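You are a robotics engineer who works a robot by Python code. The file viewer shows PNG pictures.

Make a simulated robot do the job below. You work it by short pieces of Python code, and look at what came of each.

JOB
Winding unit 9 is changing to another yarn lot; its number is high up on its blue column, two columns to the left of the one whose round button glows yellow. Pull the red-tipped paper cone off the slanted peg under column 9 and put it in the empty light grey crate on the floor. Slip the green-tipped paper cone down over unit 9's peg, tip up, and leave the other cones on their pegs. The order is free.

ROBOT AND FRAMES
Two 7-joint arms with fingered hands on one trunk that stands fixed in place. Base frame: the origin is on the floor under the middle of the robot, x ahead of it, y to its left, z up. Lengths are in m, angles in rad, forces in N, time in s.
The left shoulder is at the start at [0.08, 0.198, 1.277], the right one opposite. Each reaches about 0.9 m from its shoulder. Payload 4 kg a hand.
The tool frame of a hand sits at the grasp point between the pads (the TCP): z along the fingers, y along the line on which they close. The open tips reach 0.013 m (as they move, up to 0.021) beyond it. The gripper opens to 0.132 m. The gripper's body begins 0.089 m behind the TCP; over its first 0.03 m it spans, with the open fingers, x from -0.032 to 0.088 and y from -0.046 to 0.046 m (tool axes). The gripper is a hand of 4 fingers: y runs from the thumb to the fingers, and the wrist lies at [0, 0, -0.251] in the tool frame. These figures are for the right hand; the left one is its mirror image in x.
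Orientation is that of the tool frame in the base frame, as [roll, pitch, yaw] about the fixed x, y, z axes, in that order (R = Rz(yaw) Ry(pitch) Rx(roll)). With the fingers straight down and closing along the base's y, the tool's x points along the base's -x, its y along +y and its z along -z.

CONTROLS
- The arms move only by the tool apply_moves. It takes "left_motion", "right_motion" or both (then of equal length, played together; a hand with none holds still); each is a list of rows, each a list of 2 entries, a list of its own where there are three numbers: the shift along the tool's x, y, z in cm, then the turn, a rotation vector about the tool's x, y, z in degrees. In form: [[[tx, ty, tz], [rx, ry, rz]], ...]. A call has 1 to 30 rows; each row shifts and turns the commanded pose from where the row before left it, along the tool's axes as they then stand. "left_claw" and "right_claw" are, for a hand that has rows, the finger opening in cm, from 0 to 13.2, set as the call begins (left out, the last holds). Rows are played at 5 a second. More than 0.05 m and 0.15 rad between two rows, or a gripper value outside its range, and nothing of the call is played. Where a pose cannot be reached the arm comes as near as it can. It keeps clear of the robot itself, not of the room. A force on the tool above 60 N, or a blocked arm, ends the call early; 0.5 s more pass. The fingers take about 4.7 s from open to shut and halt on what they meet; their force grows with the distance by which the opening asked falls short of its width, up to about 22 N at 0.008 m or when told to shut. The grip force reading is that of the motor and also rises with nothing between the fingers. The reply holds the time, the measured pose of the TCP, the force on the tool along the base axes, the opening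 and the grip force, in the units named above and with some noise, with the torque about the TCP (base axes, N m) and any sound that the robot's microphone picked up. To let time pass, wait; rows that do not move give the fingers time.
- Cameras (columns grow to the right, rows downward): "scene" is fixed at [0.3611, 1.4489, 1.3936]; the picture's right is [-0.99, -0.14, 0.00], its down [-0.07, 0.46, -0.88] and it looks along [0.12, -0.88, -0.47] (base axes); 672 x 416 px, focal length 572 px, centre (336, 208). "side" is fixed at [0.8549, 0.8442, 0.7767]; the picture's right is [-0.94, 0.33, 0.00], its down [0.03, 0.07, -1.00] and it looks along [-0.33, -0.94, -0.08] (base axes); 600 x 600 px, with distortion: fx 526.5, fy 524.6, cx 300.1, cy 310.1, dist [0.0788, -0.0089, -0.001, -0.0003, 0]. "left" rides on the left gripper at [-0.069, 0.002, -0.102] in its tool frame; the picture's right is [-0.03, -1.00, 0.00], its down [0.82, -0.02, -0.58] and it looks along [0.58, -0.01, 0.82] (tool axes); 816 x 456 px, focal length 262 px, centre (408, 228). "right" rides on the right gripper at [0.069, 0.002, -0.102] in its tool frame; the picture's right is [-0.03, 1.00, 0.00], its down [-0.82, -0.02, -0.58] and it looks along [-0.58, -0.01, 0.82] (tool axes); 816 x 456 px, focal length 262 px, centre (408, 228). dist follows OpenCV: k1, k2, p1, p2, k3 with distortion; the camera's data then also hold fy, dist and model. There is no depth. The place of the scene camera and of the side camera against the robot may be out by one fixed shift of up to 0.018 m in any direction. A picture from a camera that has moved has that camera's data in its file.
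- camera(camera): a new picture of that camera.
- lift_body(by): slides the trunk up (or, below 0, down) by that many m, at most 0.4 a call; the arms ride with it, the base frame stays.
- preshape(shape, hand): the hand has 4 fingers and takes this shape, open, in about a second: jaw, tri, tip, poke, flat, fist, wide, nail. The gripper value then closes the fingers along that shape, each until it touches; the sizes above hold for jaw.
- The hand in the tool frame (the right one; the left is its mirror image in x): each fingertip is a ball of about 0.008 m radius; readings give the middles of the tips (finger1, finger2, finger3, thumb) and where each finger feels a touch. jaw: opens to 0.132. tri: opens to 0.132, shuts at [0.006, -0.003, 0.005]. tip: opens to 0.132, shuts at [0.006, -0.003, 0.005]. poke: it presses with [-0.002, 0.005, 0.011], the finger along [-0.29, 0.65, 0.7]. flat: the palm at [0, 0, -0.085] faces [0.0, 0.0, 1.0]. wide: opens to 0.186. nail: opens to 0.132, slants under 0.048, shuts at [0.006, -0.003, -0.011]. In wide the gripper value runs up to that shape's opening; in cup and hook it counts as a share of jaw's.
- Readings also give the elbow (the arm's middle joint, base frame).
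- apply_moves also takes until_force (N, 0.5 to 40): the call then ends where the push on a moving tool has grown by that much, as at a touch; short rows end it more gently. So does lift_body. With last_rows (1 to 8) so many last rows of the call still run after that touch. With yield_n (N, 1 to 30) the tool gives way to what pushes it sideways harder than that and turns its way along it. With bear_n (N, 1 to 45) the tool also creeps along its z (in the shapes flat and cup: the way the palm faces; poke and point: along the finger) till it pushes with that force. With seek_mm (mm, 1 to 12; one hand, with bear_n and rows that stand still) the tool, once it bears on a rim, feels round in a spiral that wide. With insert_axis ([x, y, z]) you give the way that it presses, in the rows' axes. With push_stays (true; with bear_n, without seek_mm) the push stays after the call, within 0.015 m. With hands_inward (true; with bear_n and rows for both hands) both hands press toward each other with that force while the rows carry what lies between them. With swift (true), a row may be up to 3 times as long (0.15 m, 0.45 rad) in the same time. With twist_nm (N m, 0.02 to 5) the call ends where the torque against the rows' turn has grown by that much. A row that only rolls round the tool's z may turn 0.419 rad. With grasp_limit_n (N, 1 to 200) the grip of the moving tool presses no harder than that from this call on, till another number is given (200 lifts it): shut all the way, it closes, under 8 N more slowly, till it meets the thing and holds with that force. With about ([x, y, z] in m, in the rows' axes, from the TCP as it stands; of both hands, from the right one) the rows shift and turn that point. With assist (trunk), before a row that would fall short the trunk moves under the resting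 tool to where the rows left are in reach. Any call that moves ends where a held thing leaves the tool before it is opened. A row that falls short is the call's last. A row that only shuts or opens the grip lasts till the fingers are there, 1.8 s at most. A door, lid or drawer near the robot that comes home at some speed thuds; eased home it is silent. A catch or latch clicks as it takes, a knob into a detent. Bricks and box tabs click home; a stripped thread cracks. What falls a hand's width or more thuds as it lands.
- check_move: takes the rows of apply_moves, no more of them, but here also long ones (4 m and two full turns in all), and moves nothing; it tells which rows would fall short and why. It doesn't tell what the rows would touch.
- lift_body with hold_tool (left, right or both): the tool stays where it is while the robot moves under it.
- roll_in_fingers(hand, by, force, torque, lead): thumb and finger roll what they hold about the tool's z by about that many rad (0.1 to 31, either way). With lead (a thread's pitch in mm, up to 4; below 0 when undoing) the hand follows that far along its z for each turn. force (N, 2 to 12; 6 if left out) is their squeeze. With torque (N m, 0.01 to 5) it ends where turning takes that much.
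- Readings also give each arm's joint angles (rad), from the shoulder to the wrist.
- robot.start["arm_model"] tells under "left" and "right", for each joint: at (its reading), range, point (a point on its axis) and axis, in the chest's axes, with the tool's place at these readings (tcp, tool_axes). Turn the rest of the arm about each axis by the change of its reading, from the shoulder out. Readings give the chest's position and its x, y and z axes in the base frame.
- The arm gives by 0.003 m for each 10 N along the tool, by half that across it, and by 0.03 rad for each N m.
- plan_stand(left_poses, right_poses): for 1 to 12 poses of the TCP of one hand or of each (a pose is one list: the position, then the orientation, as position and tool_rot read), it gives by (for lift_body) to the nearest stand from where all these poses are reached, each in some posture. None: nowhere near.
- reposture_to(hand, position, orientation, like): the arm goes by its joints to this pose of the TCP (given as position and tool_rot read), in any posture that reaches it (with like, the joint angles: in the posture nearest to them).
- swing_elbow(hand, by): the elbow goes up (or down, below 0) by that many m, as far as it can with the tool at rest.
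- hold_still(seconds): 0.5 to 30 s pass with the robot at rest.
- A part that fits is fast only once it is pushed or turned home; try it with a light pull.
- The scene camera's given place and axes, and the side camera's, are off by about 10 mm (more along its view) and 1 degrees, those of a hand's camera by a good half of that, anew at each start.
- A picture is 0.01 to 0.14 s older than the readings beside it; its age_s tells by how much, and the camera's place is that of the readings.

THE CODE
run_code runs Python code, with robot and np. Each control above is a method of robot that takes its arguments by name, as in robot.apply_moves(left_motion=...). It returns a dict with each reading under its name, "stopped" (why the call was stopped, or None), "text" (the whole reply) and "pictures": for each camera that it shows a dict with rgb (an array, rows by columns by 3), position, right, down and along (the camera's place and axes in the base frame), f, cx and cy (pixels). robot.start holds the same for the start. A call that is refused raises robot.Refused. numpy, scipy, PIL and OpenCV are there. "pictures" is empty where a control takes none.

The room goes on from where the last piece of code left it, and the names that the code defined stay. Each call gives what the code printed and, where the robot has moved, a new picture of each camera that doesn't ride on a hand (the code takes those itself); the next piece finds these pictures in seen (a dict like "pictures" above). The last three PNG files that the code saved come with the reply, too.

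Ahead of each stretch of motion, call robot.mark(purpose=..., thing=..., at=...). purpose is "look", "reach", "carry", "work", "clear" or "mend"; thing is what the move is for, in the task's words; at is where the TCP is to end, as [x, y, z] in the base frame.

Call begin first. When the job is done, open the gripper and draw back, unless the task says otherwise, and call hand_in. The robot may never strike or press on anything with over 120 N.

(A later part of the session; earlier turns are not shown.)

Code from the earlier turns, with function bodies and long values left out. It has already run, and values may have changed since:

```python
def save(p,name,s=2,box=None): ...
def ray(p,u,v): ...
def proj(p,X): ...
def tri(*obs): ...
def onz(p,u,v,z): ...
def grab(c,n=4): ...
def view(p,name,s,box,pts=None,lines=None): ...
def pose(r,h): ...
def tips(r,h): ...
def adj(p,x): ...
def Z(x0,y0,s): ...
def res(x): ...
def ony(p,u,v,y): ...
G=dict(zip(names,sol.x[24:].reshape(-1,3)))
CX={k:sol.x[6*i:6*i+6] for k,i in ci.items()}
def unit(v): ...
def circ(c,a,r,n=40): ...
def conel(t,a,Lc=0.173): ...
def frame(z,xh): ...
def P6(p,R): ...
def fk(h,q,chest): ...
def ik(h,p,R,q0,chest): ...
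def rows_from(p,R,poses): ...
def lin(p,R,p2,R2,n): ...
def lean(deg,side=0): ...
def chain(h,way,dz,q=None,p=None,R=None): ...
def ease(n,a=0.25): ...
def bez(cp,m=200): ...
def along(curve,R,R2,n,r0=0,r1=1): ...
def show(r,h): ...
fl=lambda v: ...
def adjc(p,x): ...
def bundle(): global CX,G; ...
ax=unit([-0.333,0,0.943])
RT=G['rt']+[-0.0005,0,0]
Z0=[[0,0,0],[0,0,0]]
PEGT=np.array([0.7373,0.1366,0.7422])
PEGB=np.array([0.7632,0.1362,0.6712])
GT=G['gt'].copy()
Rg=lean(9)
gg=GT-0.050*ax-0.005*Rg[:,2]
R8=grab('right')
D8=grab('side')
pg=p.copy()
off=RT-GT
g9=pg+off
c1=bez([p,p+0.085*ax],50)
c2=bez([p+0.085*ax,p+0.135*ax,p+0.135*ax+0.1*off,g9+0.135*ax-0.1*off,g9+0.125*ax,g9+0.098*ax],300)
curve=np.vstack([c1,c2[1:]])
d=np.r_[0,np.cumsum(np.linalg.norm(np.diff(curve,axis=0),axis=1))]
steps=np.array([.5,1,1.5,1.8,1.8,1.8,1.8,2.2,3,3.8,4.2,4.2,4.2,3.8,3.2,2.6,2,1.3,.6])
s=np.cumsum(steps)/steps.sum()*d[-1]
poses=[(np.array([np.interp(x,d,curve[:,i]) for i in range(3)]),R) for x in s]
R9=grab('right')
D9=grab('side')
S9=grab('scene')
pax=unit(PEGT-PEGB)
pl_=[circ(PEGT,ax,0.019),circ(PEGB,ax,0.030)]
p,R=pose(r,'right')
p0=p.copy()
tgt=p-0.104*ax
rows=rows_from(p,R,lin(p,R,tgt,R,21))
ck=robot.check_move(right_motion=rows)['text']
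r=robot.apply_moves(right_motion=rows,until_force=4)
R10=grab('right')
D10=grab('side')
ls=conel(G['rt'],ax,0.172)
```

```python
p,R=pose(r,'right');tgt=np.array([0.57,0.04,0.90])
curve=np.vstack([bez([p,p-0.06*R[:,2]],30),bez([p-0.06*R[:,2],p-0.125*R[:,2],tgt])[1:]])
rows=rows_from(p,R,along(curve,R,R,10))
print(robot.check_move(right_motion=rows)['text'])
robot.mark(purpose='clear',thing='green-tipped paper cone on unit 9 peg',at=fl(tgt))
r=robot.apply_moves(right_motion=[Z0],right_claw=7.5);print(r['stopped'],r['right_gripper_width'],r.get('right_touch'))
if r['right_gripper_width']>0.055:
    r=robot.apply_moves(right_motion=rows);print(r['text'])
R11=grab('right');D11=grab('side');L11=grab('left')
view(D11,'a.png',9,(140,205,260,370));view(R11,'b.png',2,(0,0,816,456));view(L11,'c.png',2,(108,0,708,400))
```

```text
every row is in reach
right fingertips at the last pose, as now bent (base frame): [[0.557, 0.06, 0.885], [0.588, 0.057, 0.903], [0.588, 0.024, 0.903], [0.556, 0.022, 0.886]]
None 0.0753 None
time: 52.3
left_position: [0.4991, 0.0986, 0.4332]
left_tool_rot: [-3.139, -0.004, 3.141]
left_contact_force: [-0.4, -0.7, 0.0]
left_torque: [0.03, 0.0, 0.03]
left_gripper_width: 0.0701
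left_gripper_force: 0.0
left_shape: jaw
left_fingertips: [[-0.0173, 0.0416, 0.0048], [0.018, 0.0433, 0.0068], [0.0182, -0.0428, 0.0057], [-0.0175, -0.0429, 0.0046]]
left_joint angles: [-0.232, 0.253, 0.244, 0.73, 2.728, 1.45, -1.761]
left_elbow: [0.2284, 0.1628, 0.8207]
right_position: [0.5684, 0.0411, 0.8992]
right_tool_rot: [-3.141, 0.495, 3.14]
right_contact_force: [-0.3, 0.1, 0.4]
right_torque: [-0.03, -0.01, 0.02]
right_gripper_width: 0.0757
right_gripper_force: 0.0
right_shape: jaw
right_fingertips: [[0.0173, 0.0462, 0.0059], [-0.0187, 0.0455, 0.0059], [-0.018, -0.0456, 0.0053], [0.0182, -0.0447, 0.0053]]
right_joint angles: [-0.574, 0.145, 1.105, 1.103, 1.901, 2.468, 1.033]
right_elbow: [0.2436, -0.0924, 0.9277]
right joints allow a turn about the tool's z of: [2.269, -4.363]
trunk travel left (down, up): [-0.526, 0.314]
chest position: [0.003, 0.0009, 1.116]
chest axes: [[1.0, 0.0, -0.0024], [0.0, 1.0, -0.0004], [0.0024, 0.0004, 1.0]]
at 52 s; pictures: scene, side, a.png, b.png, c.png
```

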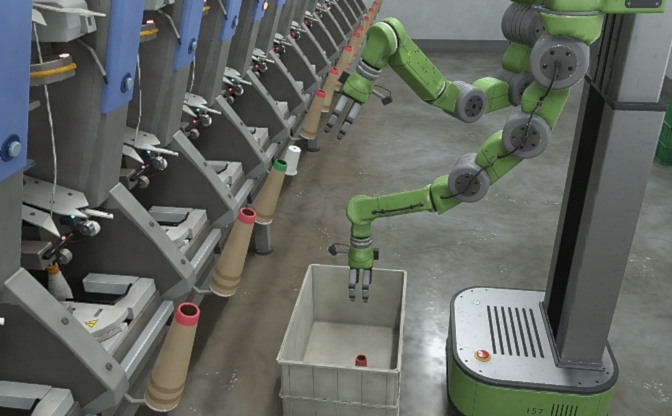

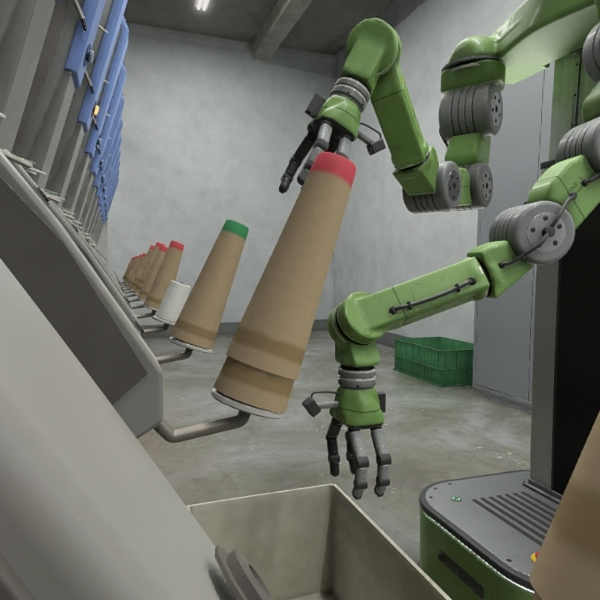

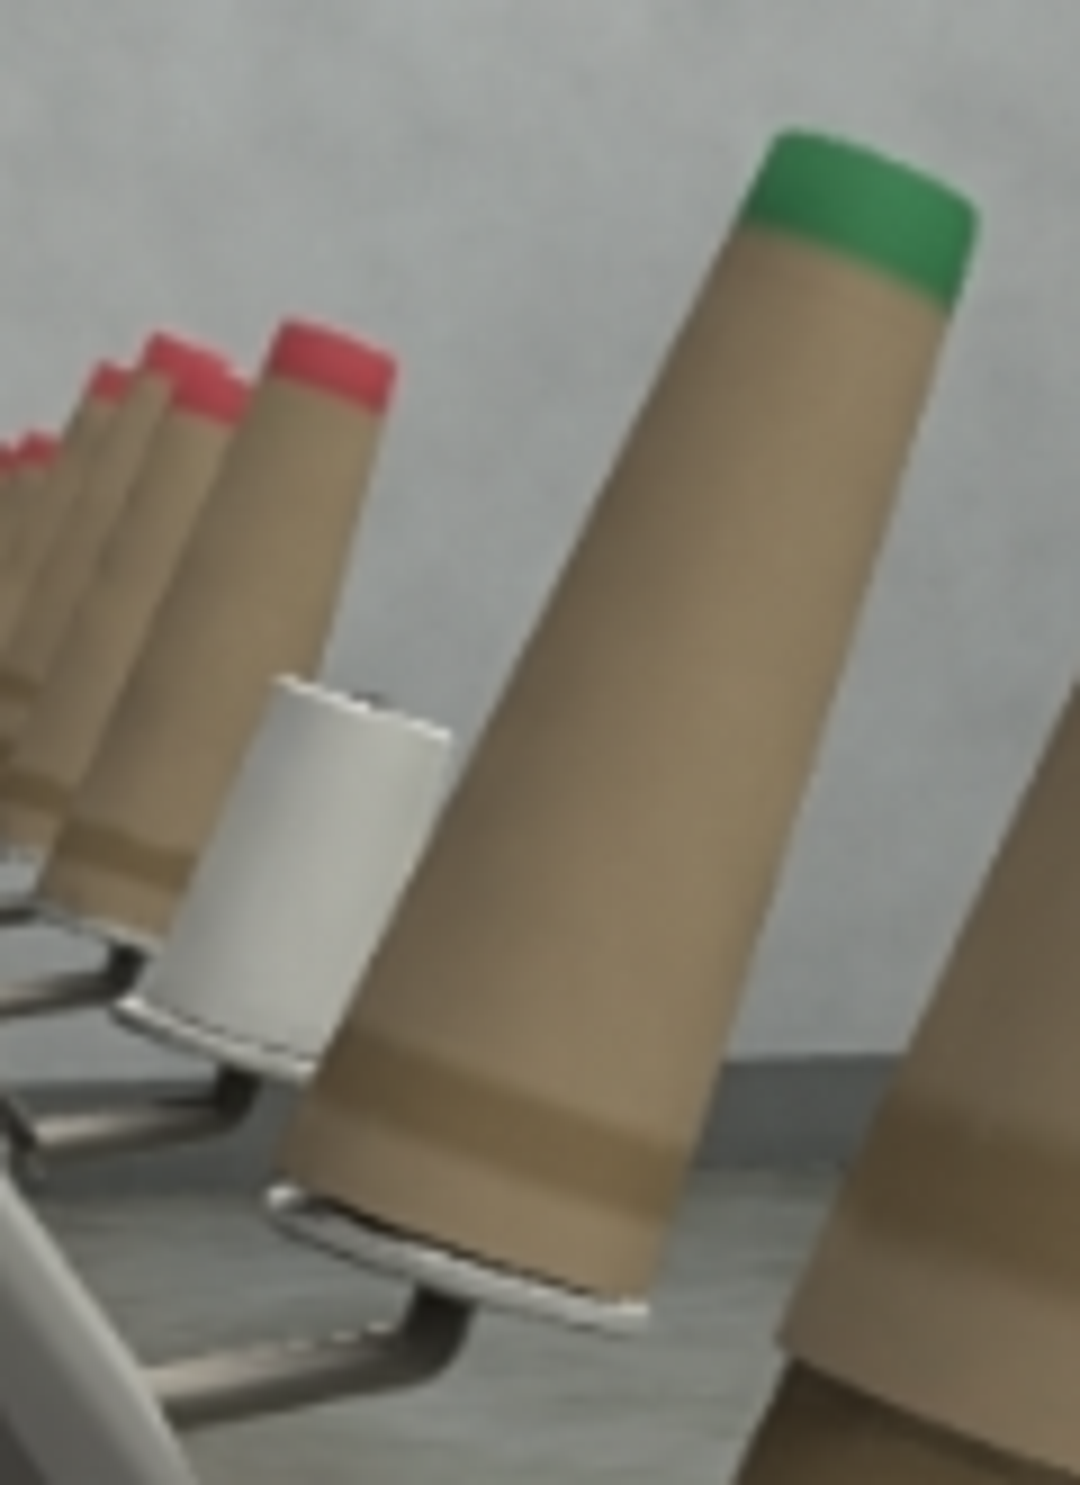

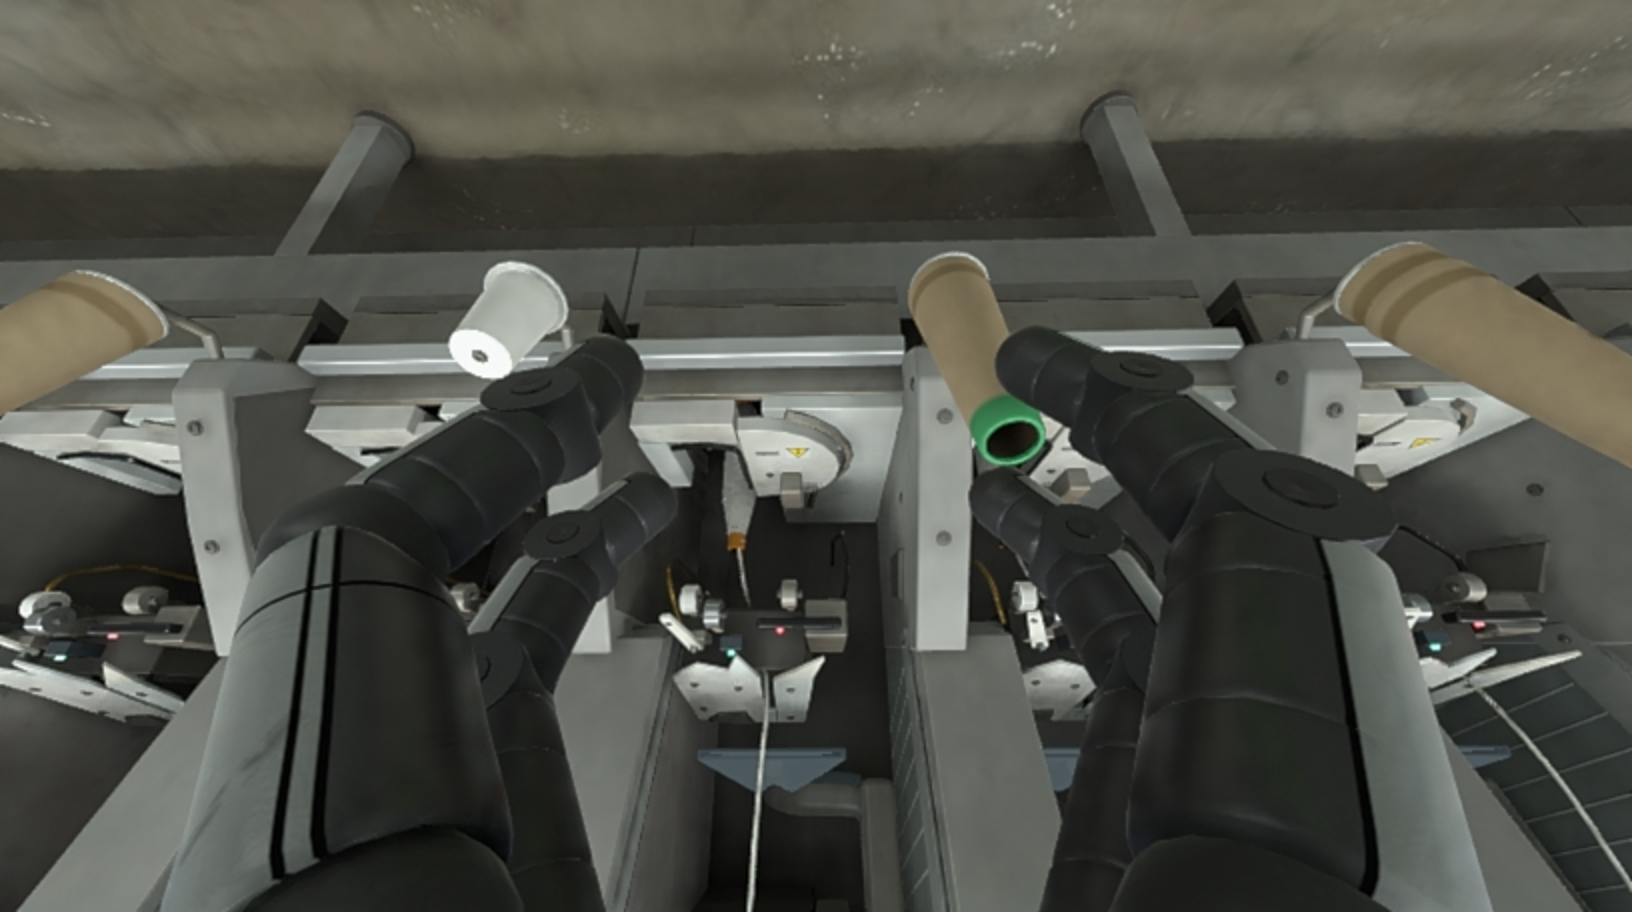

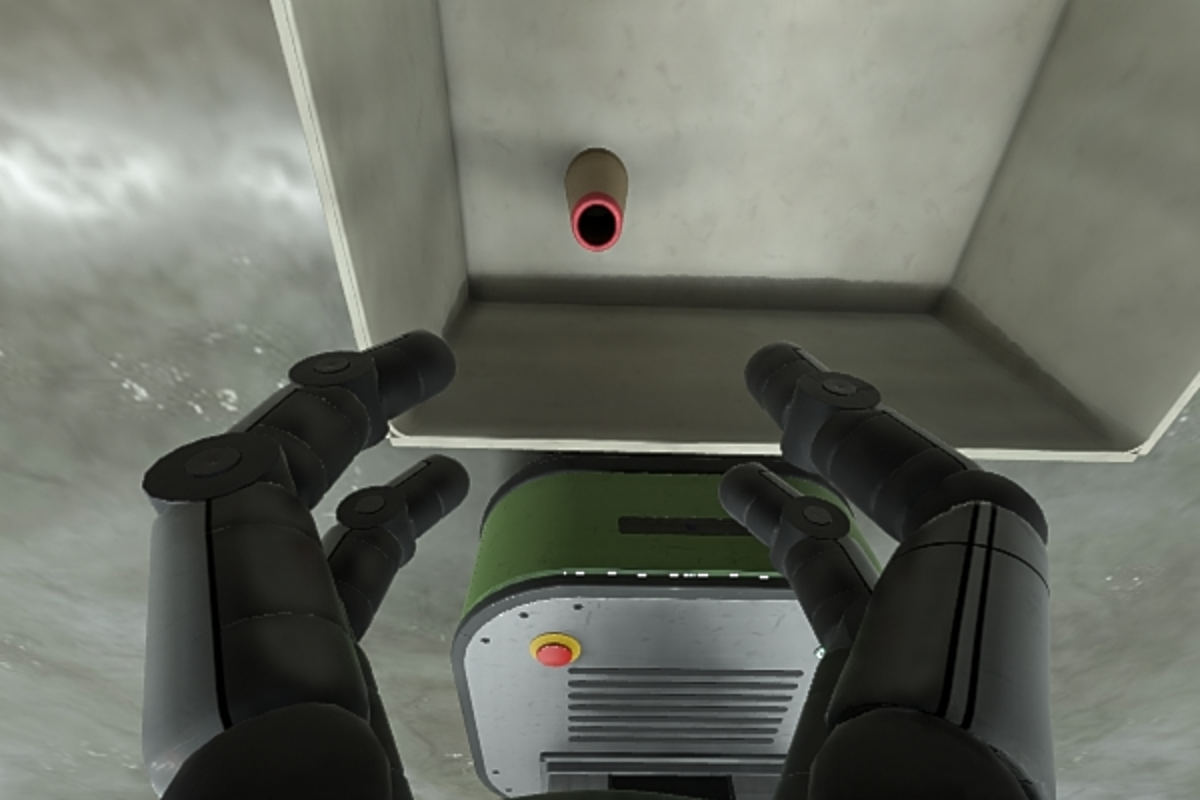

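Request:
hand_in()

```text
Handed in.
```

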